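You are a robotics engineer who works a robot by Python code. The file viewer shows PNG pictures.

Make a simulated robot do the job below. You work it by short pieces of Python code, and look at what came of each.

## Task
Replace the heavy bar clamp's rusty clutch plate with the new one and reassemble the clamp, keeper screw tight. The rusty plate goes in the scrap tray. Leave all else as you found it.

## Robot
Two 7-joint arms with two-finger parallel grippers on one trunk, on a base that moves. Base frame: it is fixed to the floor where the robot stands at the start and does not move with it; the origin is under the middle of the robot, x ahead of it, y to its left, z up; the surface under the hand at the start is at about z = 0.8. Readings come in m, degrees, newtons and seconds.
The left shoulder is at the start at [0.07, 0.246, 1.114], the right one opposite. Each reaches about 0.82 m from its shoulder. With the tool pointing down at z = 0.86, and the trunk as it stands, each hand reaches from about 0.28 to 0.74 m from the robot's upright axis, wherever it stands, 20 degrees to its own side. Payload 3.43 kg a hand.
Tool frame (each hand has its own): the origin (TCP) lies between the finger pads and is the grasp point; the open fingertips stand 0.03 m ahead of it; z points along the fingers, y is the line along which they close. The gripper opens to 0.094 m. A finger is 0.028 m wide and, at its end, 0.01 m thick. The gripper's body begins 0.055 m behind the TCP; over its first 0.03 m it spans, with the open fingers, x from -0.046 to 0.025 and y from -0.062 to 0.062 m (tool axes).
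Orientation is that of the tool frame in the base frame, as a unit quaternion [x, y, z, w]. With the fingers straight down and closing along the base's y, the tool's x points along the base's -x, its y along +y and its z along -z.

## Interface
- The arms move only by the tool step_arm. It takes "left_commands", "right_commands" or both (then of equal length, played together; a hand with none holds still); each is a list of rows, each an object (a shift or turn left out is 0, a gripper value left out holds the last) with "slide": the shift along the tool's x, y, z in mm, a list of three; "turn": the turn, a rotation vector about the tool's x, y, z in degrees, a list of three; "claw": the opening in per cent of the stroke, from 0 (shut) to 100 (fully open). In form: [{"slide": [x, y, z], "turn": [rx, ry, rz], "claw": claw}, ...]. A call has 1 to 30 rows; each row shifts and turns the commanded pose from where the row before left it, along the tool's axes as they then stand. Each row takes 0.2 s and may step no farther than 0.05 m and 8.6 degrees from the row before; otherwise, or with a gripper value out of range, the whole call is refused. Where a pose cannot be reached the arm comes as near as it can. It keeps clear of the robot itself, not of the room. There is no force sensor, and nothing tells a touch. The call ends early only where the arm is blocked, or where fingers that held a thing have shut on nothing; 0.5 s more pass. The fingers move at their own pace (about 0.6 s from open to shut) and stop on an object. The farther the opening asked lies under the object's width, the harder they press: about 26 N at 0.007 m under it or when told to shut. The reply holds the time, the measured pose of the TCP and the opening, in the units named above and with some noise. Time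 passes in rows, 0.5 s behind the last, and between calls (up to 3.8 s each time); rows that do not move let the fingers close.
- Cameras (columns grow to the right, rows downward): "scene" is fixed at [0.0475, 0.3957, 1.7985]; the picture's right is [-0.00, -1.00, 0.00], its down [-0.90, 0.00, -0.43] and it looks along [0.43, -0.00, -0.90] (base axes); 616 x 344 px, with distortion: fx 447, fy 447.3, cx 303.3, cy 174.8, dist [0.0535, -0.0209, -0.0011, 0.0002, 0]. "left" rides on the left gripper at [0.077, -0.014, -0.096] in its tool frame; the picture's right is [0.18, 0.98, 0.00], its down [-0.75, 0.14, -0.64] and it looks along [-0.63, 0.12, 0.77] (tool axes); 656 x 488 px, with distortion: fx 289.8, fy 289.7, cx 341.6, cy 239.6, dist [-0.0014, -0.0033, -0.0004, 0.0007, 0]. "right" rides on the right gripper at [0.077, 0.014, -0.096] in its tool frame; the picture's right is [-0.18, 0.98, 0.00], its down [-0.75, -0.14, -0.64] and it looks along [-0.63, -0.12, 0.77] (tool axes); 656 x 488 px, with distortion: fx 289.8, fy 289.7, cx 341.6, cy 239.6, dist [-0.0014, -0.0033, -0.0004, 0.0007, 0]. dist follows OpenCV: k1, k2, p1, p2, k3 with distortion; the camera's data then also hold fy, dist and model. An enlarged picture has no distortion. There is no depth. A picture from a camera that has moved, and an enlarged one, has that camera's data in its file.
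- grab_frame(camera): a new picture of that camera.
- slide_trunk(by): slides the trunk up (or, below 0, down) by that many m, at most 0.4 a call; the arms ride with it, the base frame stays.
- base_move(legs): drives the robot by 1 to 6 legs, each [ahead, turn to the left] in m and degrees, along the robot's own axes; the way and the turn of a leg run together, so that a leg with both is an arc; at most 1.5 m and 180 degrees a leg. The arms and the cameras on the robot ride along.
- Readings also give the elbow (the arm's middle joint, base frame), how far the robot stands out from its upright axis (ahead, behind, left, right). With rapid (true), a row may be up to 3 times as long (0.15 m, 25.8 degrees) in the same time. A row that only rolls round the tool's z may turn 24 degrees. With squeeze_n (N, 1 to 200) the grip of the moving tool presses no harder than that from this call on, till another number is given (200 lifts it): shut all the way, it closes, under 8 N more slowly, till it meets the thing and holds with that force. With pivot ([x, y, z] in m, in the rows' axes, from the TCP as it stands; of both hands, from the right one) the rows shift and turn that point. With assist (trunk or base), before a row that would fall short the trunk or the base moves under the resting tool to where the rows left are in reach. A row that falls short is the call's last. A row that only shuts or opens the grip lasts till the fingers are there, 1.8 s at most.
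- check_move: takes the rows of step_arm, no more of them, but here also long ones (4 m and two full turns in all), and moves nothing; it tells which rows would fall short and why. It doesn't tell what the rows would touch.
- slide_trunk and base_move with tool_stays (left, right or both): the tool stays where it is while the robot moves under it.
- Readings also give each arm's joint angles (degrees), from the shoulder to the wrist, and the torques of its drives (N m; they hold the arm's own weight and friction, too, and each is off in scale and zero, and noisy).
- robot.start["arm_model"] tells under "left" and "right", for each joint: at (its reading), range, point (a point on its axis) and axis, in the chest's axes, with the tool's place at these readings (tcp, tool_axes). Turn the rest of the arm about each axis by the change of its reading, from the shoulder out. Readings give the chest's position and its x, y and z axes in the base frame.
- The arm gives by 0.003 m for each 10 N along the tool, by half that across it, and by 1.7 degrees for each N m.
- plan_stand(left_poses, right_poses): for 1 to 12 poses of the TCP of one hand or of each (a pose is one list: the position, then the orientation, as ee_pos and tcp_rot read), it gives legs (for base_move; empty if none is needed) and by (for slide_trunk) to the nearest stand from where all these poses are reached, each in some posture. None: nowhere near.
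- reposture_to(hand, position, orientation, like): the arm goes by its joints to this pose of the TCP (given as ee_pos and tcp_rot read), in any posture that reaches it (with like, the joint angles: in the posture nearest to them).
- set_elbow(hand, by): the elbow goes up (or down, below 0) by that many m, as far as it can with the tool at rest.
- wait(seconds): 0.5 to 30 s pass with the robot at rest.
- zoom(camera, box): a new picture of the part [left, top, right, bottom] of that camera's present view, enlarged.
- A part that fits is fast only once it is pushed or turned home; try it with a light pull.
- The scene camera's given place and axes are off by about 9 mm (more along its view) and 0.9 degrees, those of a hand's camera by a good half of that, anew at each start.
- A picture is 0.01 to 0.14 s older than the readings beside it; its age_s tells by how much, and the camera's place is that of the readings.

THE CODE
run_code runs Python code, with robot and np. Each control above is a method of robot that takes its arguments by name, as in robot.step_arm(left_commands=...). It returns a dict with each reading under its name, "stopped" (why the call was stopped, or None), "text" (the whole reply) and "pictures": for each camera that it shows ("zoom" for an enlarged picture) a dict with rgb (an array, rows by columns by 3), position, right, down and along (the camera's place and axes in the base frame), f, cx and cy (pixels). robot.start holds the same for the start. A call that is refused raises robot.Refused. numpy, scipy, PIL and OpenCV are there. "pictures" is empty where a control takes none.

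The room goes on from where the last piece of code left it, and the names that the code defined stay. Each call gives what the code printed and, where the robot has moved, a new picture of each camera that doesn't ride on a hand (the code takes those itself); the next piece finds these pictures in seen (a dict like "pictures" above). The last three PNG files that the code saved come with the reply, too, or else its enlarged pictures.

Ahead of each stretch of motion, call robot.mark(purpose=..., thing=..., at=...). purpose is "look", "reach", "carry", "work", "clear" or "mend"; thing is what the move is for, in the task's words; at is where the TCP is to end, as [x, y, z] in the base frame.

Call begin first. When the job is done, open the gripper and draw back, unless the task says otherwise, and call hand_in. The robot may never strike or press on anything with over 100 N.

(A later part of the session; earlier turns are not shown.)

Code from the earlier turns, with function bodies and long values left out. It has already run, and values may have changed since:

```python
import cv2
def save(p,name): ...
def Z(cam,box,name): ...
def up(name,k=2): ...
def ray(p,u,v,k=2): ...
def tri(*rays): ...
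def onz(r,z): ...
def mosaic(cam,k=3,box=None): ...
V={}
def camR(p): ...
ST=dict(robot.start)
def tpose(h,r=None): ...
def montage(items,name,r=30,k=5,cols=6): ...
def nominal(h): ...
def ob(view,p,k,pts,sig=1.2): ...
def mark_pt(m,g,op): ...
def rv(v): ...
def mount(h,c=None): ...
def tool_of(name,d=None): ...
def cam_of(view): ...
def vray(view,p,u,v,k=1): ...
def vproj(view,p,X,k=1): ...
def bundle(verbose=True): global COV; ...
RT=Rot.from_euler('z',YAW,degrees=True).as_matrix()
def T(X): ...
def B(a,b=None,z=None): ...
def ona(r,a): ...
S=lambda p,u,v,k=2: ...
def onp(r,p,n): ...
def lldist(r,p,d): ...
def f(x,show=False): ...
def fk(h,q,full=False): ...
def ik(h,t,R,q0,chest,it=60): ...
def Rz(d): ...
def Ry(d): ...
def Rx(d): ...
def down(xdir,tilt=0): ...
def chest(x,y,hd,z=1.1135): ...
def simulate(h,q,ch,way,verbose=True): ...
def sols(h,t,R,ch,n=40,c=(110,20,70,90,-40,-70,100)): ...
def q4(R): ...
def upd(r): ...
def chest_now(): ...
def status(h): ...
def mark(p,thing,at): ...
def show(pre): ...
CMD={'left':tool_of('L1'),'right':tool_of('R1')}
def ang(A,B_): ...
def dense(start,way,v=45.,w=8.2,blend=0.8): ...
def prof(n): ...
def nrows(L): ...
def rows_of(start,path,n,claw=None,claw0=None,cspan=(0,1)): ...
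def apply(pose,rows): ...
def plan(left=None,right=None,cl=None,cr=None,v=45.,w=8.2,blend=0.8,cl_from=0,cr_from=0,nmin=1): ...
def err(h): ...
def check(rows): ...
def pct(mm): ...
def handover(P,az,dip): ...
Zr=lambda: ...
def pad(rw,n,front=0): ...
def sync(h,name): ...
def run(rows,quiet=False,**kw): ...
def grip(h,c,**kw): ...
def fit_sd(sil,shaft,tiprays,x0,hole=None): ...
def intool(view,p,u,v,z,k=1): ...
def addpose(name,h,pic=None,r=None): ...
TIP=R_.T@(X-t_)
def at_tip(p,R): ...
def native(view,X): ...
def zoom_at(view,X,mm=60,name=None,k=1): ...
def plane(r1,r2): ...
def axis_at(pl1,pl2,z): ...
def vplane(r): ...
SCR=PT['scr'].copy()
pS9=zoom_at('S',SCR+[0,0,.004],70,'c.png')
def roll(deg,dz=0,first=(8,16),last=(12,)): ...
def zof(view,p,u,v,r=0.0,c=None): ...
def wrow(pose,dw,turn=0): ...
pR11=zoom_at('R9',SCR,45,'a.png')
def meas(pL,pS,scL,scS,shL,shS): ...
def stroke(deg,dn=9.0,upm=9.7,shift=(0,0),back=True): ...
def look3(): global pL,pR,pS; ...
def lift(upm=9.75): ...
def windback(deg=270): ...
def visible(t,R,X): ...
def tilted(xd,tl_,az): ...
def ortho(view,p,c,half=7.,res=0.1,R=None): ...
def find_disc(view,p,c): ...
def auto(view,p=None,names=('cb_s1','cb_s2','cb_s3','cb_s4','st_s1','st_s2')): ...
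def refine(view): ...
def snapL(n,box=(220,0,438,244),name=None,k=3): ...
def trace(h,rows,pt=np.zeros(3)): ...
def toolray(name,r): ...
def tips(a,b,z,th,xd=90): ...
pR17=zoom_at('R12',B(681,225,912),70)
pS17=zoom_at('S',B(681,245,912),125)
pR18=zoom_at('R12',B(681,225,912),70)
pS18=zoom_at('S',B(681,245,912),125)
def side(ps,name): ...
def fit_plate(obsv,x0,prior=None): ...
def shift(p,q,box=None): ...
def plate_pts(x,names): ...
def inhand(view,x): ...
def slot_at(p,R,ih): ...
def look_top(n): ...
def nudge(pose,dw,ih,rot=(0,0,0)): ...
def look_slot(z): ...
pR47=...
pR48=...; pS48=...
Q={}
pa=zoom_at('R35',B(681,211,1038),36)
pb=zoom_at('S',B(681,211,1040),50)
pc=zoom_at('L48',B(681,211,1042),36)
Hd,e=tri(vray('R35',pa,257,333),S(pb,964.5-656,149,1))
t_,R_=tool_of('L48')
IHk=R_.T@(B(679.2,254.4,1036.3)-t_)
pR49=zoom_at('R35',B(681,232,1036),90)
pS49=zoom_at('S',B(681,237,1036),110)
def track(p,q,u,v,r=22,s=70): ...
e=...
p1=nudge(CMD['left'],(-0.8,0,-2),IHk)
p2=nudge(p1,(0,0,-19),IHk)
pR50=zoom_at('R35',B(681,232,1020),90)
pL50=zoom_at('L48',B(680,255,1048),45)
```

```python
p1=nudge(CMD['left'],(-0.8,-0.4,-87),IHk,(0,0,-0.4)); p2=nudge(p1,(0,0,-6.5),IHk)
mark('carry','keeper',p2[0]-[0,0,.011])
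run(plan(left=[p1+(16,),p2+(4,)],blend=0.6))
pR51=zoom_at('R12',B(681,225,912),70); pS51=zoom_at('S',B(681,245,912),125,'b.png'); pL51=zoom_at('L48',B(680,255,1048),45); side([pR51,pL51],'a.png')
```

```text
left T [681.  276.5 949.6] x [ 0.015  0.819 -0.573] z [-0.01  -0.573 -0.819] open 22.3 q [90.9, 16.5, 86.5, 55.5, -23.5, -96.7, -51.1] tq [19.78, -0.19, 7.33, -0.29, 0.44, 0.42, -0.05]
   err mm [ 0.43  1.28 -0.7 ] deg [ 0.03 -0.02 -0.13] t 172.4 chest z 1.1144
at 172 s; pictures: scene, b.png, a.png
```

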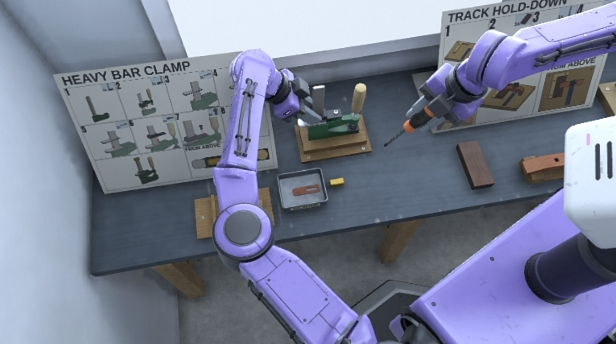

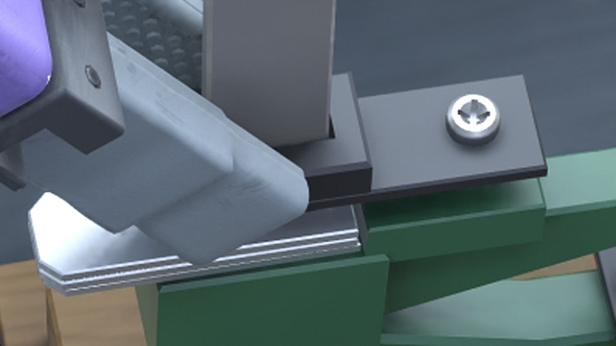

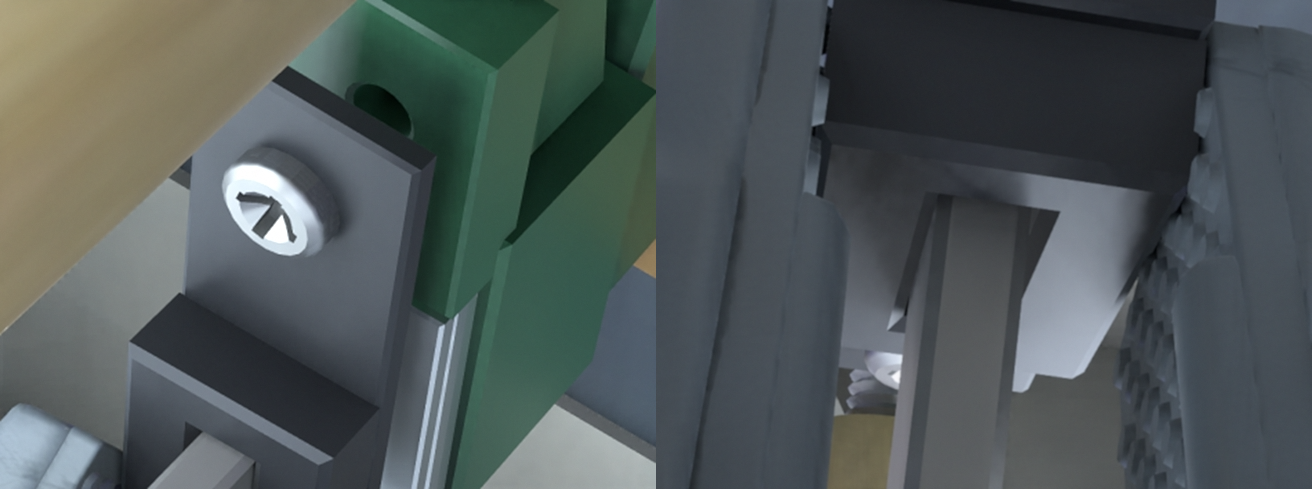

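```python
Hd,e=tri(vray('R12',pR51,267,217),S(pS51,473,112,1)); print('head',T(Hd).round(2),e.round(2))
X,e=tri(vray('R12',pR51,415,176),S(pS51,543,164,1)); print('k_nr',T(X).round(2),e.round(2))
print('hole',T(onz(vray('R12',pR51,381,113),.9047)),T(onz(vray('R12',pR47,969.5-616,68),.9047)), 'boss corner now/then',track(pR18,pR51,1146-656,75,r=14,s=20))
```

```text
head [681.58 211.06 924.69] [0.14 0.14]
k_nr [669.36 199.1  920.61] [0.28 0.28]
hole [680.8313 210.722  904.7   ] [680.9719 210.765  904.7   ] boss corner now/then (np.float64(488.24626618623734), np.float64(71.60706388950348))
at 172 s; pictures: none, as the robot has not moved
```

```python
p1=nudge(CMD['left'],(-0.4,-0.05,-2),IHk); p2=nudge(p1,(0,0,-4.8),IHk)
run(plan(left=[p1+(2,),p2+(2,)],blend=0.4))
pR52=zoom_at('R12',B(681,225,912),70); pS52=zoom_at('S',B(681,245,912),125); side([pR52,pS52],'a.png')
def both(pR_,pS_):
    for n,a_,b_ in (('head',(267,217),(473,112)),('k_nr',(415,176),(543,164))):
        X,e=tri(vray('R12',pR_,*track(pR51,pR_,*a_,r=16)),S(pS_,*track(pS51,pS_,*b_,r=12,s=35),1)); print(n,T(X).round(2),e.round(2))
both(pR52,pS52)
```

```text
left T [680.2 276.3 942.5] x [ 0.015  0.819 -0.573] z [-0.01  -0.573 -0.819] open 22.3 q [90.5, 16.8, 86.1, 56.1, -24.0, -95.7, -51.6] tq [19.93, 0.84, 7.2, 0.18, 0.45, 0.37, -0.06]
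   err mm [ 0.09  1.18 -1.  ] deg [ 0.03 -0.02 -0.13] t 173.9 chest z 1.1144
head [680.47 211.02 917.89] [0.19 0.19]
k_nr [668.44 198.78 913.66] [0.34 0.34]
at 174 s; pictures: scene, a.png
```

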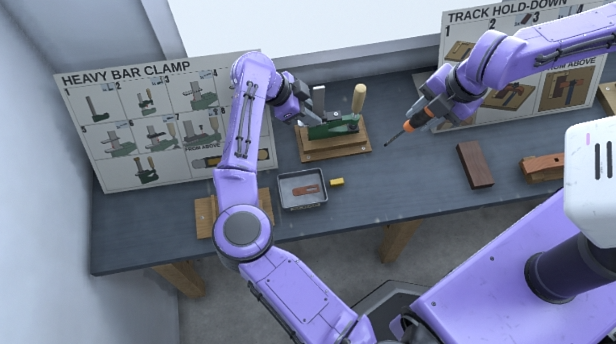

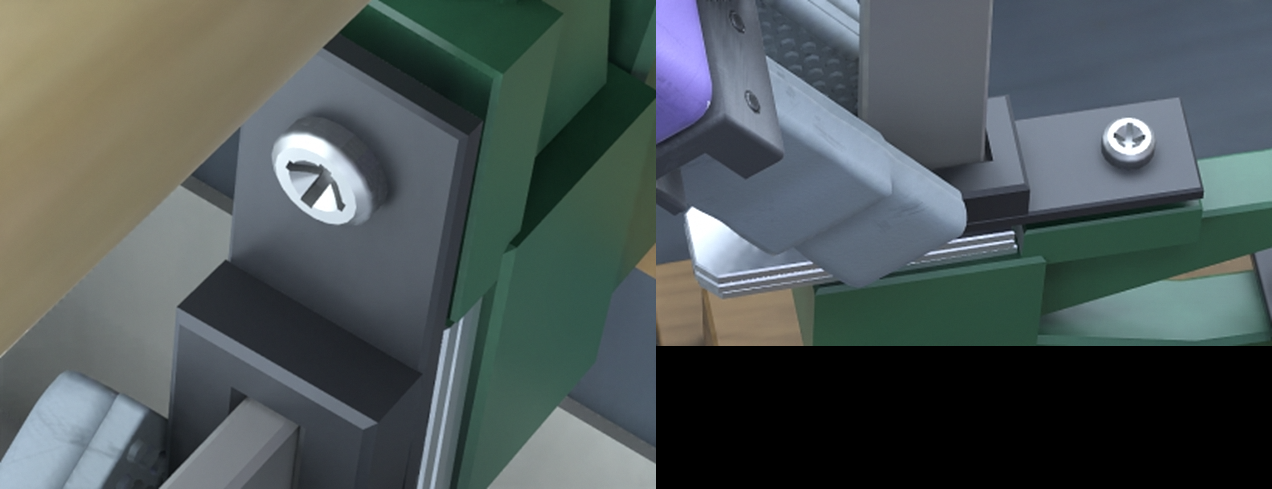

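```python
p1=nudge(CMD['left'],(0.45,-0.3,-1.5),IHk,(0,0,1.0)); p2=nudge(p1,(0,0,-3.1),IHk)
run(plan(left=[p1+(1.2,),p2+(1.8,)],blend=0.4))
pR53=zoom_at('R12',B(681,225,912),70); pS53=zoom_at('S',B(681,245,912),125); side([pR53,pR17],'a.png'); side([pS53,pS17],'b.png')
both(pR53,pS53); both(pR17,pS17)
```

```text
left T [679.8 275.6 939. ] x [-0.001  0.818 -0.575] z [ 0.002 -0.575 -0.818] open 22.3 q [90.2, 17.3, 85.7, 57.1, -24.9, -93.9, -51.3] tq [18.87, -0.92, 7.21, 0.16, 0.82, 0.38, -0.03]
   err mm [-0.42  0.75  0.1 ] deg [-0.08 -0.08 -0.  ] t 174.9 chest z 1.1144
head [681.13 210.96 917.65] [0.16 0.16]
k_nr [669.18 200.34 920.13] [4.87 4.87]
head [681.22 211.06 917.77] [0.1 0.1]
k_nr [669.98 198.64 909.49] [0.21 0.21]
at 175 s; pictures: scene, a.png, b.png
```

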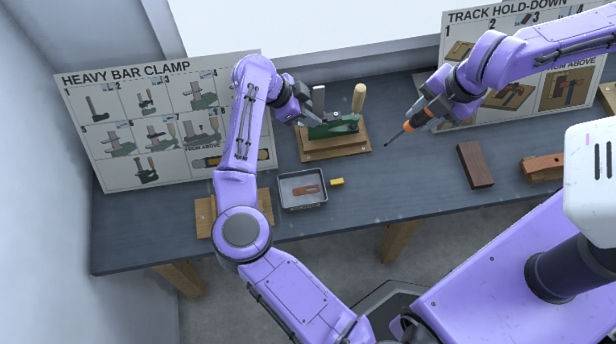

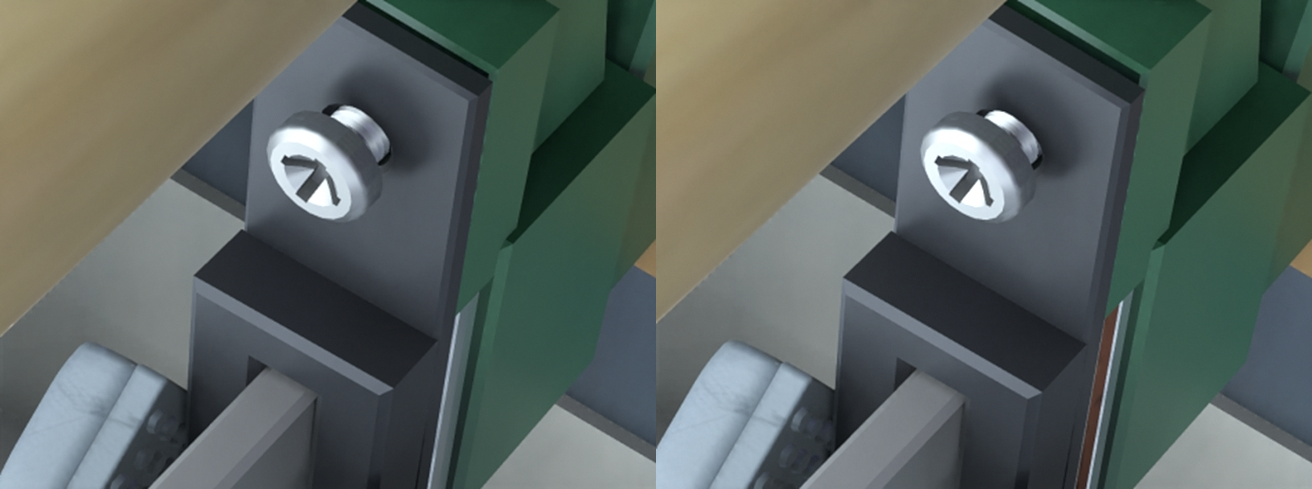

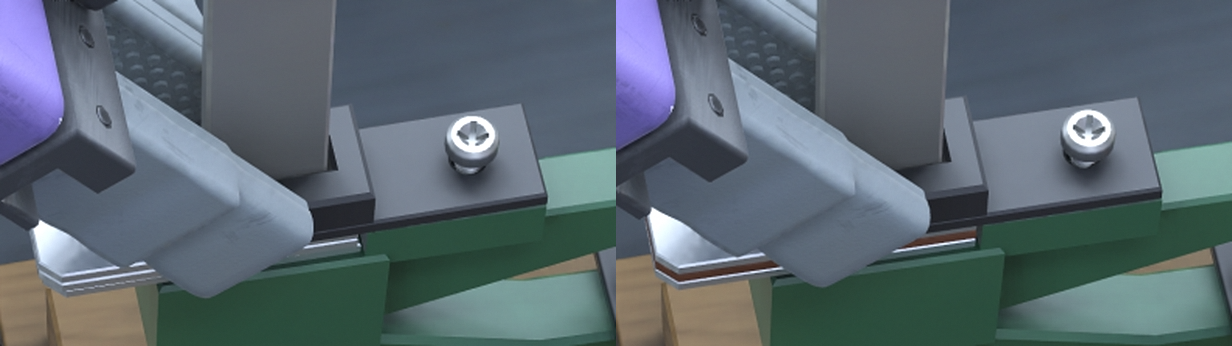

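```python
WAIT=(B(570,340,930),down(90,30))
mark('clear','keeper',WAIT[0])
run({'left':[wrow(CMD['left'],[0.4,0,0]),{'claw':pct(31)}]},quiet=True)
pR54=zoom_at('R12',B(681,225,912),70); pS54=zoom_at('S',B(681,245,912),125)
Hd,e=tri(vray('R12',pR54,*track(pR51,pR54,267,217,r=16)),S(pS54,*track(pS51,pS54,473,112,r=12,s=35),1)); print(T(Hd),e)
pa=zoom_at('R12',Hd,30); pb=zoom_at('S',Hd,50)
side([ortho('R12',pa,Hd,7,0.035)[0][::-1,::-1],ortho('S',pb,Hd,7,0.035)[0][::-1,::-1],pR54['rgb'][:401,150:600]],'a.png')
```

```text
[680.994  210.9982 917.8794] [0.1665 0.1665]
at 176 s; pictures: scene, a.png
```

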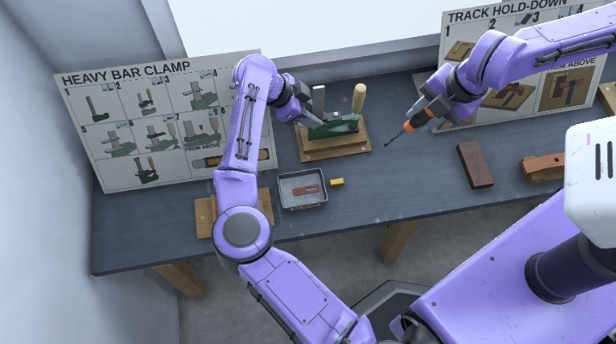

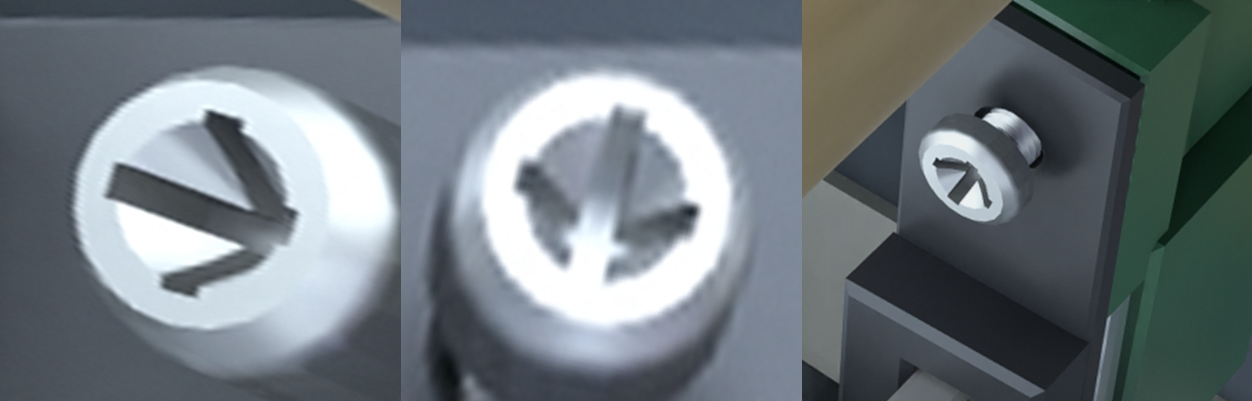

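```python
SCR2=Hd.copy(); Rs=down(435)
t,R=CMD['left']
rl=plan(left=[(t+B(0,32,16),R,16),(t+B(-50,62,14),down(90,32),30),WAIT+(30,)],blend=1.0)['left']
rr=plan(right=[at_tip(B(600,200,930),down(400)),at_tip(SCR2+B(-14,0,14),Rs)+(25,),at_tip(SCR2+B(0,0,9),Rs)+(8,),at_tip(SCR2+B(0,0,4),Rs)+(3,)],blend=1.0)['right']
rows={'left':pad(rl,len(rr)),'right':rr}
c=robot.check_move(left_commands=rows['left'],right_commands=rows['right']); print(len(rl),len(rr),c['text']); trace('right',rows,TIP); trace('left',{'left':rl},np.array([-.014,.016,.03]))
if 'every row' in c['text']:
    mark('reach','keeper screw',at_tip(SCR2,Rs)[0])
    run(rows)
    snapL('L55',box=(330,82,656,320),name='a.png')
    V['R55']=mosaic('right',box=(220,0,438,162)); addpose('R55','right',V['R55']); print(auto('R55'),refine('R55'))
    def look3(dz=6):
        global pR,pL,pS
        pR=zoom_at('R9',SCR,45); pL=zoom_at('L55',SCR+[0,0,dz/1e3],50); pS=zoom_at('S',SCR+[0,0,dz/1e3],70)
        side([pR['rgb'][40:386,150:500],pL['rgb'][60:406],pS],'b.png')
    look3()
```

```text
8 21 every row is in reach
[[587, 121, 895], [586, 128, 897], [584, 137, 900], [583, 146, 903], [582, 154, 905], [582, 161, 908], [583, 168, 911], [585, 174, 914], [587, 180, 918], [590, 186, 921], [594, 192, 925], [599, 198, 929], [611, 202, 930], [626, 204, 931], [642, 207, 931], [657, 209, 932], [669, 211, 931], [677, 211, 928], [681, 211, 925], [681, 211, 923], [681, 211, 922]]
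[[697, 252, 925], [697, 263, 931], [694, 278, 937], [673, 293, 937], [647, 307, 934], [619, 311, 924], [597, 312, 915], [586, 313, 911]]
left T [570.3 341.4 927.6] x [-0.001  0.864 -0.504] z [ 0.003 -0.504 -0.864] open 31.3 q [92.1, 43.7, 84.1, 89.8, -33.0, -89.8, -47.3] tq [17.44, -0.12, 8.81, -0.27, 0.39, 0.37, 0.01]
   err mm [ 0.3   1.35 -2.4 ] deg [-0.26 -0.13  0.14] t 180.3 chest z 1.1133
right T [ 680.5  212.1 1092.6] x [0.259 0.966 0.001] z [ 0.002  0.001 -1.   ] open 30.1 q [104.4, 14.0, 97.6, 66.3, -32.1, -133.5, -126.6] tq [17.84, 0.62, 8.06, -0.8, -0.25, 0.01, -0.06]
   err mm [-0.4   0.32  0.25] deg [ 0.06 -0.1   0.01] t 180.3 chest z 1.1133
L55 ['cb_s2'] 4.0 TCP [571.   340.63 929.16] err [ 1.    0.63 -0.84] [-0.23 -0.17  0.12]
['cb_s2', 'cb_s4'] 0.6
at 180 s; pictures: scene, a.png, b.png
```

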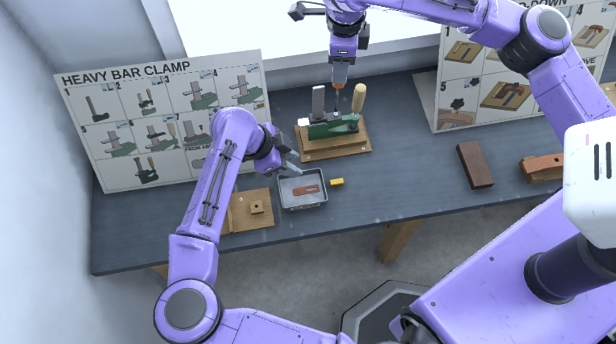

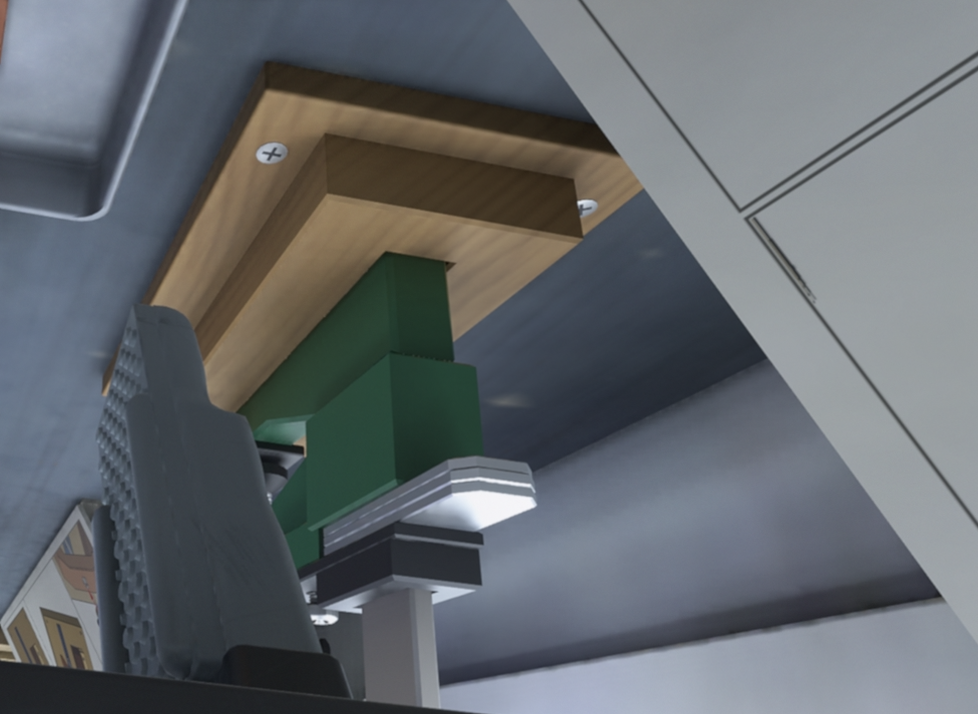

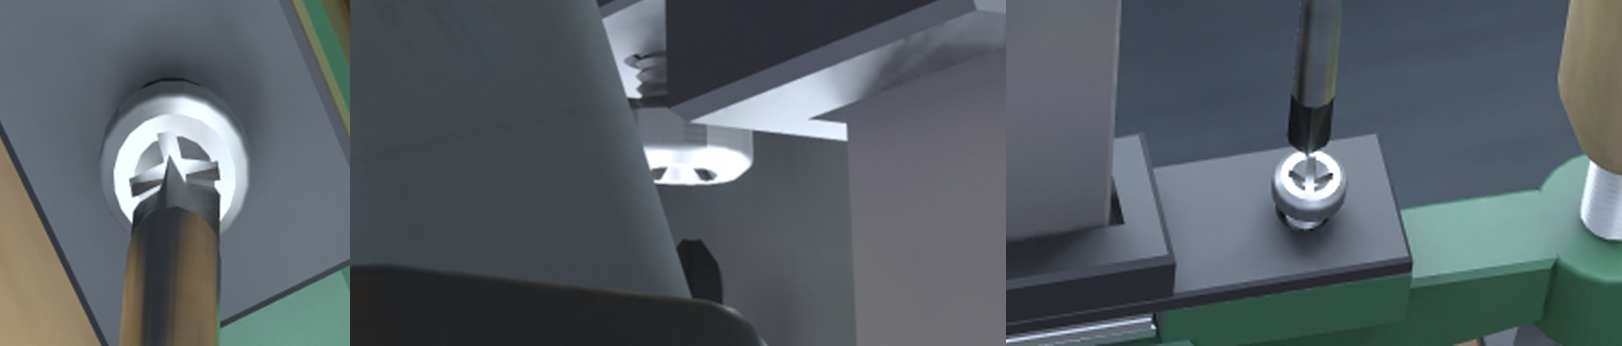

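```python
def meas(scL,scS,shL,shS):
    c,e=tri(vray('L55',pL,*scL),S(pS,*scS,1)); print('screw',T(c).round(2),e.round(2))
    a=axis_at(vplane(vray('L55',pL,*scL)),vplane(S(pS,*scS,1)),c[2])
    print('shaft-screw',T(axis_at(vplane(vray('L55',pL,*shL)),vplane(S(pS,*shS,1)),c[2])-a).round(2)); return c
c=meas((335,233),(304,175),(342,300),(308,80)); print('tip z',zof('L55',pL,342,300,0,c))
t_,R_=tool_of('R55'); print(T(t_+R_@TIP),T(onz(vray('R55',pR,175+150,172+40),SCR2[2])))
print(intool('R55',pR,321,195,.165),intool('R11',pR11,321,195,.165))
pL55,pS55=pL,pS
```

```text
screw [681.52 210.9  917.69] [0.35 0.35]
shaft-screw [-0.    0.81  0.  ]
tip z 923.0280661795191
[681.7817 211.2629 922.4334] [681.1986 211.104  917.8794]
[  2.7648   0.2883 165.    ] [  2.3054   0.2149 165.    ]
at 180 s; pictures: none, as the robot has not moved
```

```python
mark('work','keeper screw',CMD['right'][0]-[0,0,.0114])
stroke(270,dn=11.4,shift=(-0.2,-0.5),back=False)
status('right'); look3()
def headz(): 
    u,v=track(pL55,pL,385,228,r=16,s=70); return zof('L55',pL,u-50,v+5,0,B(681.5,211,0))-zof('L55',pL55,335,233,0,B(681.5,211,0)), np.round(track(pL55,pL,345,178,r=14,s=15),1)
print(headz())
```

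```text
end [-1.   0.5  2.4] [-0.3  0.1  0.1] -6.62 -0.07
right T [ 679.8  211.7 1083.3] x [-0.966  0.258 -0.   ] z [-0.001 -0.006 -1.   ] open 30.1 q [140.0, -3.3, 33.0, 66.8, 9.0, -92.9, 99.9] tq [15.1, 3.37, 2.71, -6.62, 0.23, 0.44, -0.07]
(np.float64(-1.2163691198761626), array([348.5, 171. ]))
at 184 s; pictures: scene, b.png
```

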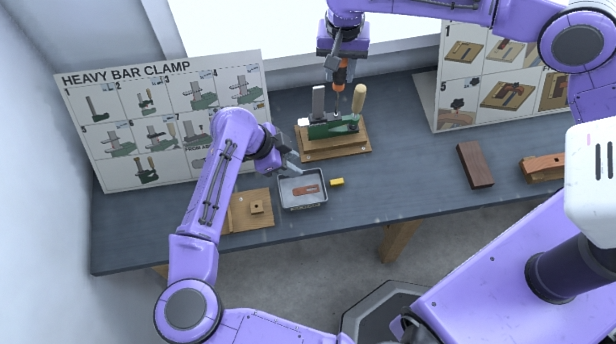

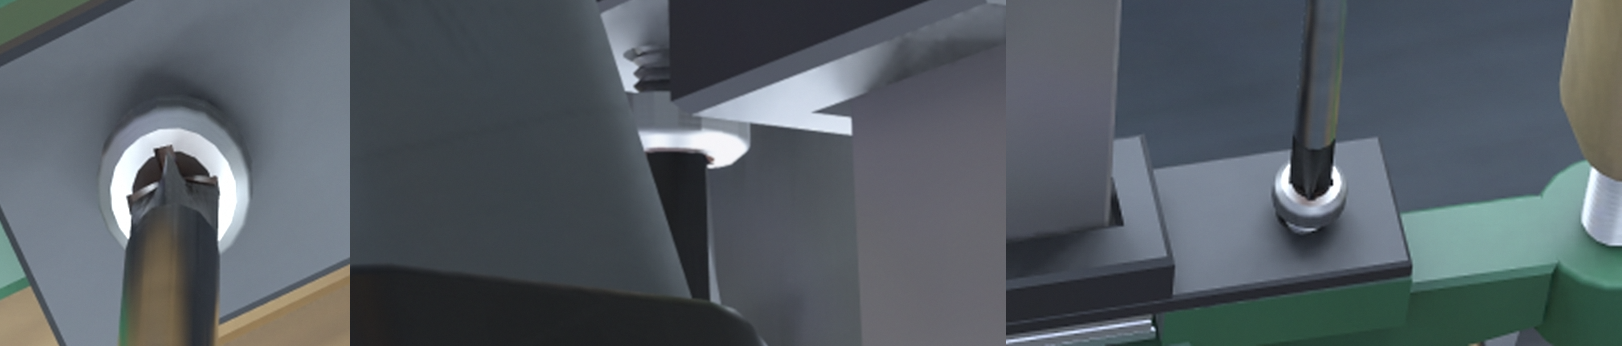

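```python
def rewind(upm=8.5,deg=-274):
    p=CMD['right']; run({'right':[wrow(p,[0,0,upm*0.5]),wrow(p,[0,0,upm*0.5])]+roll(deg,first=(14,),last=(21,))},quiet=True)
def depth():
    global pL
    pL=zoom_at('L55',SCR+[0,0,.006],50); dz,ref=headz(); return round(dz-(ref[1]-178)*0.081,2)
for i in range(2):
    rewind(); stroke(274,dn=9.25,back=False); print('depth',depth())
look3()
```

```text
end [-0.8  0.6  2.2] [-0.1  0.   0.2] -5.36 -0.06
depth -1.08
end [-1.8  0.2  1.9] [-0.2 -0.2  0.3] -5.4 -0.05
depth -2.59
at 199 s; pictures: scene, b.png
```

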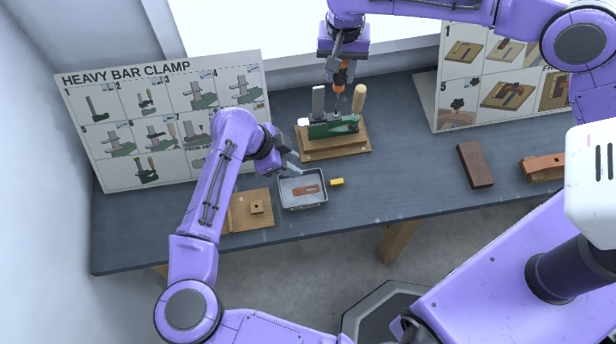

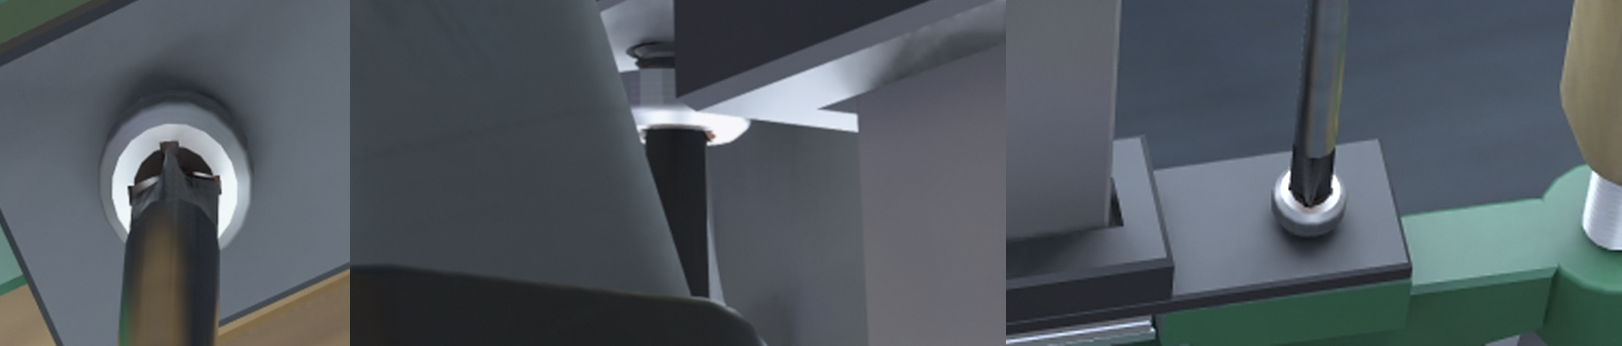

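```python
for i in range(2):
    rewind(deg=-272); stroke(272,dn=9.35,back=False,shift=(0.2,0))
look3(); status('right')
print('joint z',zof('S',pS,*track(pS9,pS,305,152,r=12,s=25),.0025)-zof('S',pS9,305,152,.0025))
```

```text
end [-2.6 -0.8  1.2] [-0.2 -0.3  0.2] -5.43 -0.08
end [-1.  -0.7  3.2] [0.2 0.1 0.4] -5.45 -0.05
right T [ 680.1  210.5 1080.9] x [-0.968  0.252  0.002] z [-0.001  0.004 -1.   ] open 30.1 q [138.2, -0.1, 37.5, 67.9, 3.5, -92.9, 102.3] tq [12.54, 2.39, 2.39, -5.45, 0.01, 0.12, -0.05]
joint z -0.5520265212641107
at 214 s; pictures: scene, b.png
```

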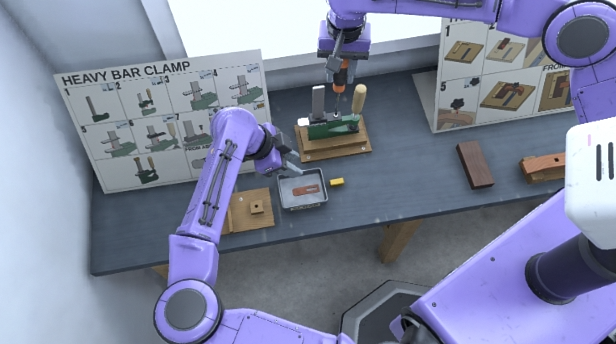

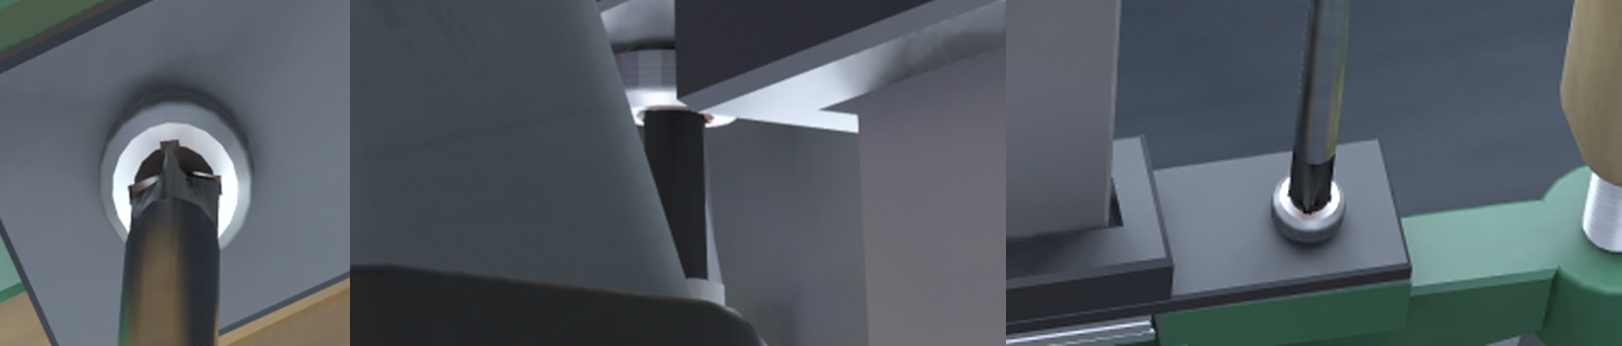

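```python
rewind(deg=-272)
stroke(180,dn=11.5,back=False,shift=(-0.3,0)); status('right'); look3()
```

```text
end [-1.6 -0.6  5.8] [ 0.1 -0.2  0.4] -2.92 -0.08
right T [ 679.2  210.6 1080.5] x [-0.219 -0.976 -0.003] z [ 0.003  0.002 -1.   ] open 30.1 q [126.2, 10.3, 60.3, 68.1, -16.7, -103.8, 26.7] tq [12.25, 1.49, 3.57, -2.92, -0.03, 0.28, -0.08]
at 221 s; pictures: scene, b.png
```

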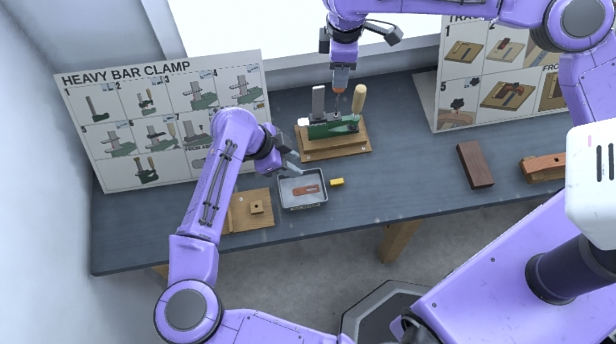

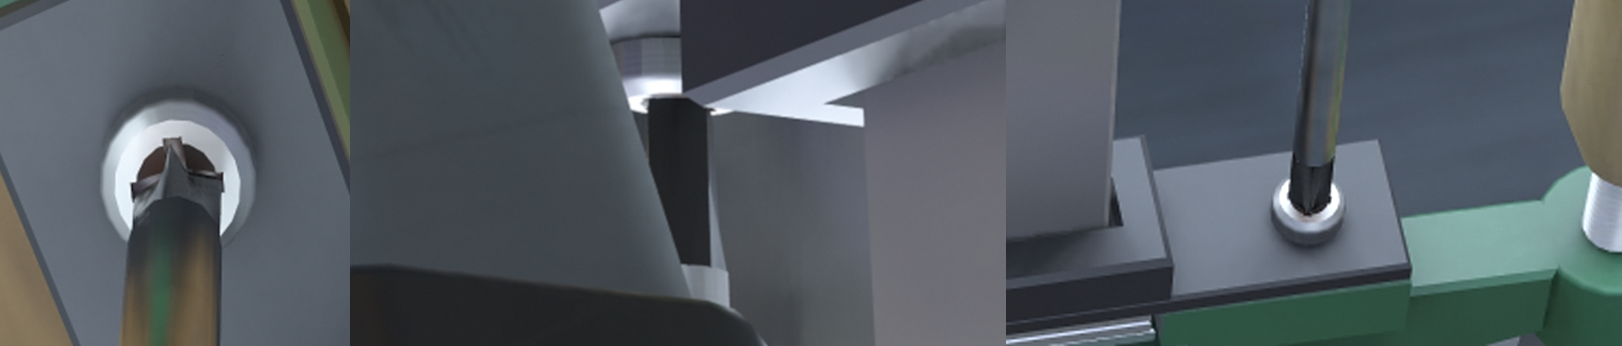

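```python
shots=[]
for i in range(4):
    run({'right':[{'turn':[0,0,15]},{'turn':[0,0,15]}]},quiet=True); e=err('right'); tq=ST['right_joint torques']
    print(i,e[0].round(1),e[1].round(2),tq[6],ST['right_joint angles'][6],ST['right_opening'])
    shots.append(zoom_at('R9',SCR,45)['rgb'][60:400,160:490])
    if tq[6]>0.06: break
side(shots,'a.png'); look3()
```

```text
0 [-1.4 -0.9  5.7] [ 0.18 -0.18  0.07] -0.07 52.0 0.0301
1 [-1.7 -0.5  5.6] [-0.1  -0.23  0.21] -0.06 77.2 0.0301
2 [-1.1 -0.5  5.5] [-0.02 -0.11  0.01] -0.03 101.4 0.0301
3 [-1.6 -1.   5.4] [ 0.1  -0.31  0.29] -0.05 126.6 0.0301
at 225 s; pictures: scene, a.png, b.png
```

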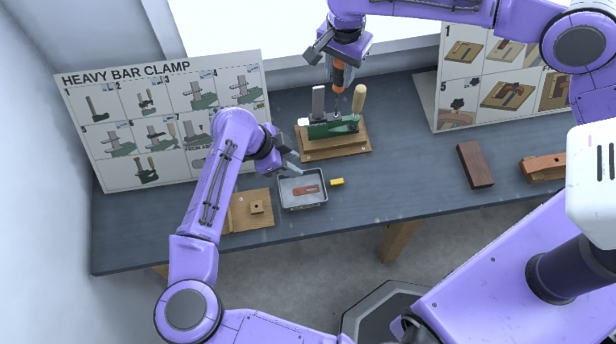

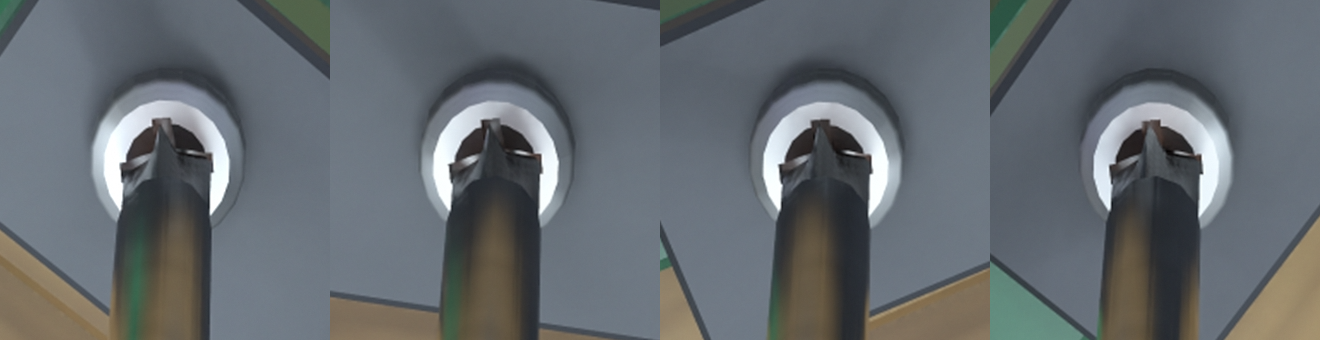

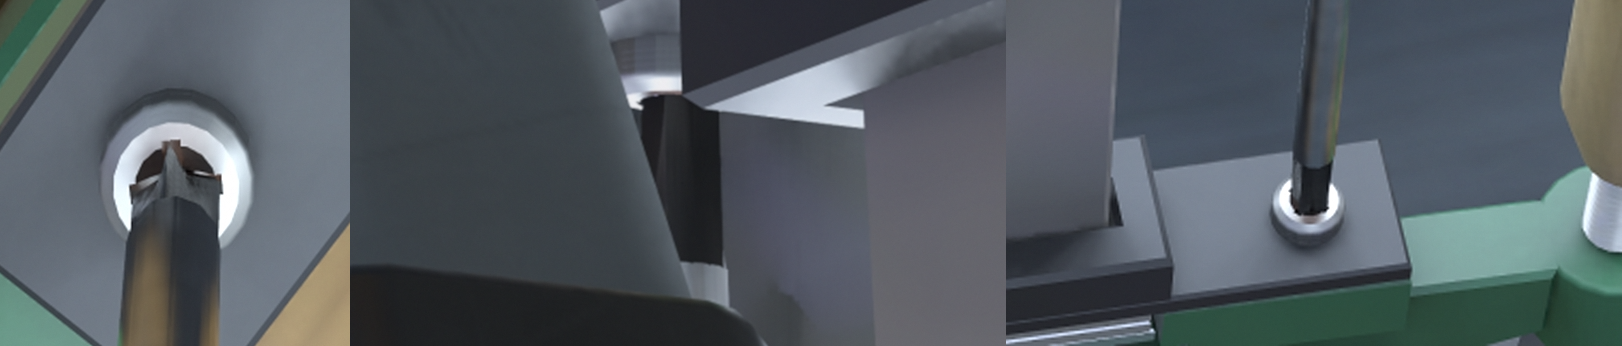

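```python
rewind(upm=11.5,deg=-272)
p=CMD['right']
run({'right':[wrow(p,[-0.2,0,-4.6]),wrow(p,[0,0,-4.6]),wrow(p,[0,0,-2.5])]},quiet=True); print(err('right'))
shots=[zoom_at('R9',SCR,45)['rgb'][60:400,160:490]]
for i in range(3):
    run({'right':[{'turn':[0,0,10]},{'turn':[0,0,10]},{'turn':[0,0,10]}]},quiet=True); e=err('right'); tq=ST['right_joint torques']
    print(i,e[0].round(1),e[1].round(2),tq[6],ST['right_joint angles'][6],ST['right_opening'])
    shots.append(zoom_at('R9',SCR,45)['rgb'][60:400,160:490])
    if tq[6]>0.04 or abs(ST['right_opening']-0.0301)>0.0004: break
side(shots,'a.png'); look3()
```

```text
(array([-2.1609, -0.2939,  5.0506]), array([ 0.1477, -0.4338,  0.1692]))
0 [-2.1  0.1  5. ] [-0.09 -0.35  0.24] -0.09 -75.5 0.0301
1 [-1.1  0.3  4.8] [-0.02 -0.11  0.42] -0.07 -50.4 0.0301
2 [-1.7 -0.1  4.7] [ 0.21 -0.36  0.18] -0.05 -24.4 0.0301
at 232 s; pictures: scene, a.png, b.png
```

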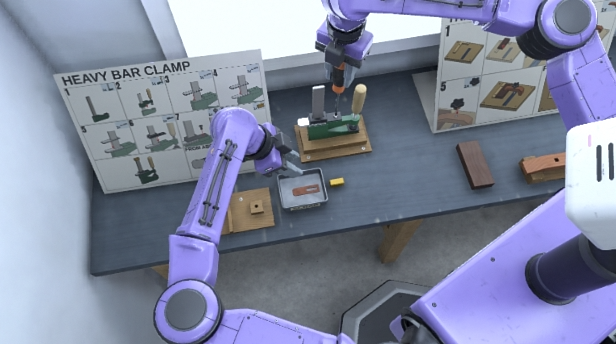

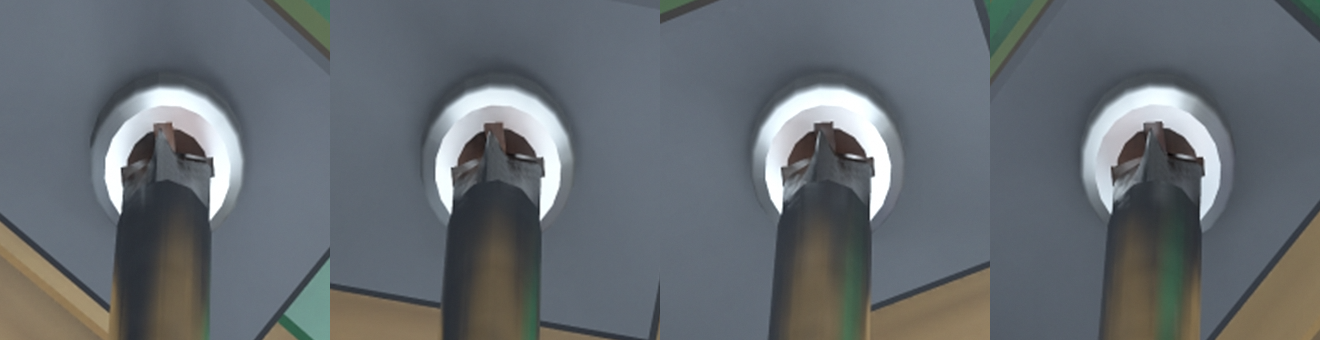

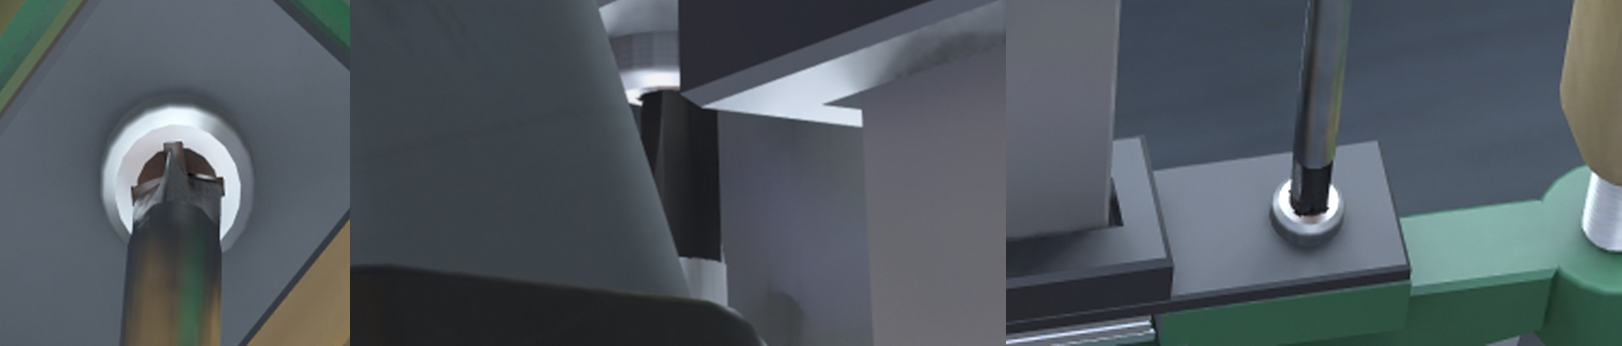

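```python
shots=[]
for i in range(4):
    run({'right':[{'turn':[0,0,10],'slide':[0,0,0.8 if i==0 else 0.1]},{'turn':[0,0,10]},{'turn':[0,0,10]}]},quiet=True); e=err('right'); tq=ST['right_joint torques']
    print(i,e[0].round(1),e[1].round(2),tq[6],ST['right_joint angles'][6],ST['right_opening'])
    shots.append(zoom_at('R9',SCR,45)['rgb'][60:400,160:490])
    if tq[6]>0.04 or abs(ST['right_opening']-0.0301)>0.0004 or e[1][2]>0.8: break
side(shots,'a.png'); look3()
```

```text
0 [-0.8  0.2  5.4] [ 0.25 -0.06  0.42] -0.08 0.5 0.0301
1 [-1.8  0.   6.5] [ 0.35 -0.32  0.47] -0.03 26.2 0.0301
2 [-1.5  0.1  6.5] [ 0.15 -0.07  0.84] 0.21 50.9 0.0301
at 236 s; pictures: scene, a.png, b.png
```

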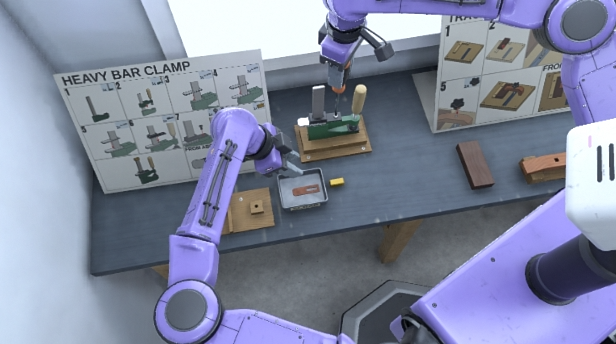

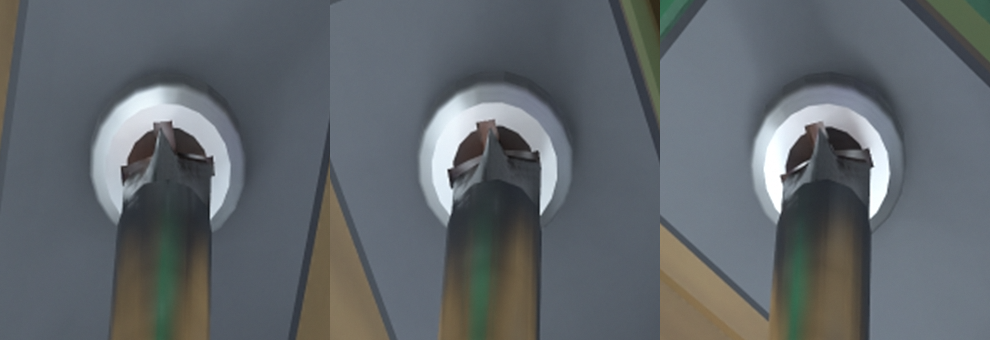

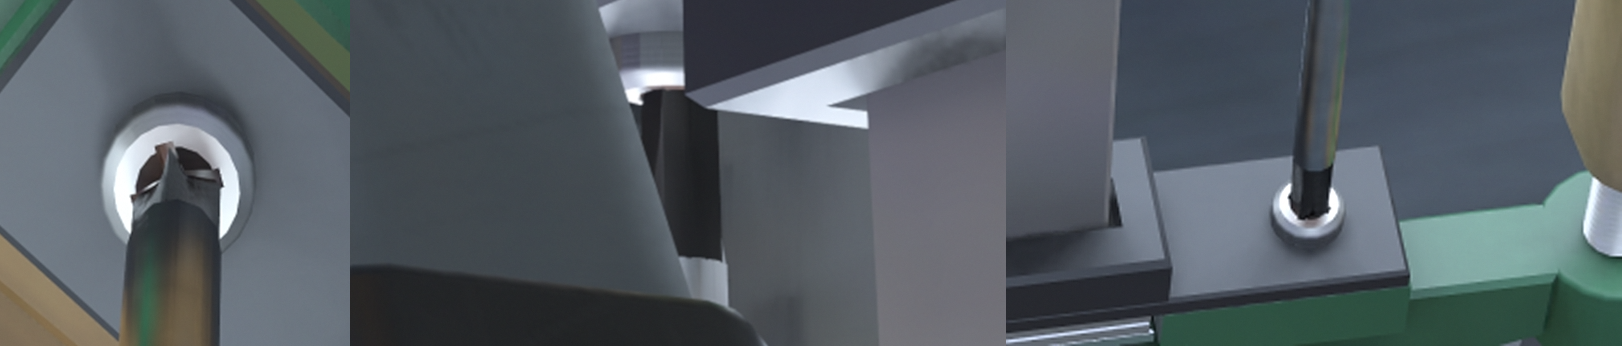

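```python
shots=[]
for i in range(3):
    run({'right':[{'turn':[0,0,5],'slide':[0,0,1.0 if i==0 else 0]},{'turn':[0,0,5]}]},quiet=True); e=err('right'); tq=ST['right_joint torques']
    print(i,e[0].round(1),e[1].round(2),tq[6],ST['right_joint angles'][6],ST['right_opening'])
    shots.append(zoom_at('R9',SCR,45)['rgb'][60:400,160:490])
    if tq[6]>0.6 or tq[6]<0.1 or abs(ST['right_opening']-0.0301)>0.0005: break
side(shots,'a.png'); look3(); save(robot.grab_frame(camera='right')['pictures']['right'],'c.png')
```

```text
0 [-1.3  0.1  7.5] [0.   0.   1.19] 0.38 58.5 0.0301
1 [-1.9  0.2  7.5] [ 0.04 -0.23  1.44] 0.47 66.5 0.0301
2 [-1.6  0.2  7.5] [ 0.24 -0.1   1.55] 0.61 75.3 0.0301
at 239 s; pictures: scene, a.png, b.png, c.png
```

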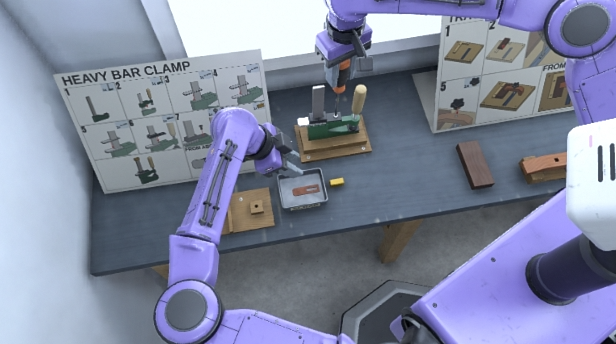

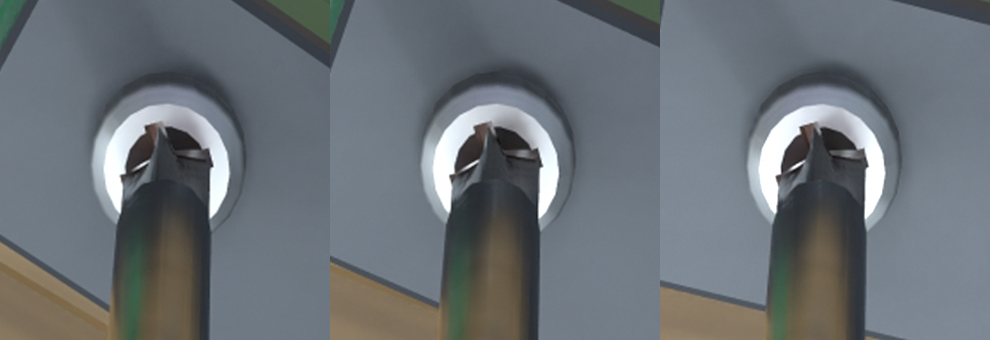

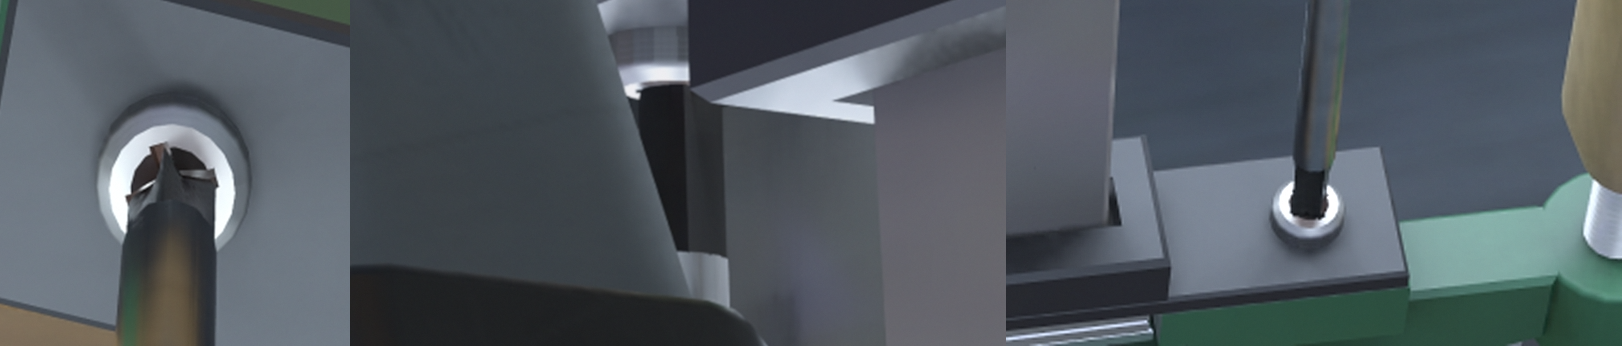

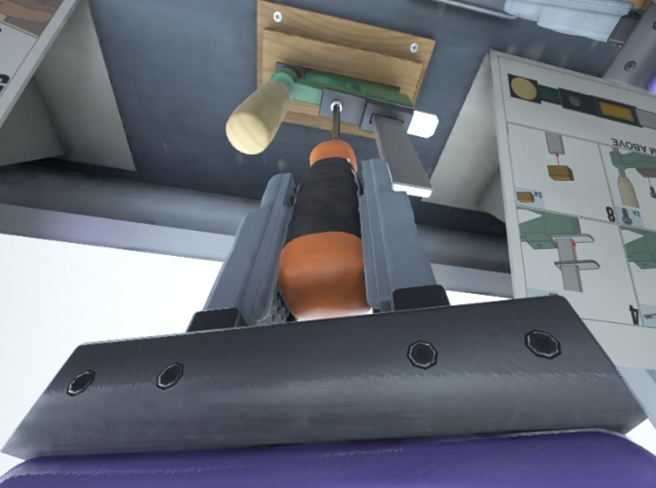

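```python
shots=[]; last=0.61
for i in range(3):
    run({'right':[{'turn':[0,0,5],'slide':[0,0,1.0 if i==0 else 0]},{'turn':[0,0,5]}]},quiet=True); e=err('right'); tq=ST['right_joint torques']
    print(i,e[0].round(1),e[1].round(2),tq[6],ST['right_joint angles'][6],ST['right_opening'])
    shots.append(zoom_at('R9',SCR,45)['rgb'][60:400,160:490])
    if tq[6]>0.98 or tq[6]<last+0.02 or abs(ST['right_opening']-0.0301)>0.0005: break
    last=tq[6]
side(shots,'a.png'); look3()
```

```text
0 [-2.1  0.3  6.7] [-0.   -0.11  1.87] 0.71 83.0 0.0302
1 [-2.1 -0.1  6.6] [ 0.29 -0.49  1.79] 0.34 91.0 0.0303
at 240 s; pictures: scene, a.png, b.png
```

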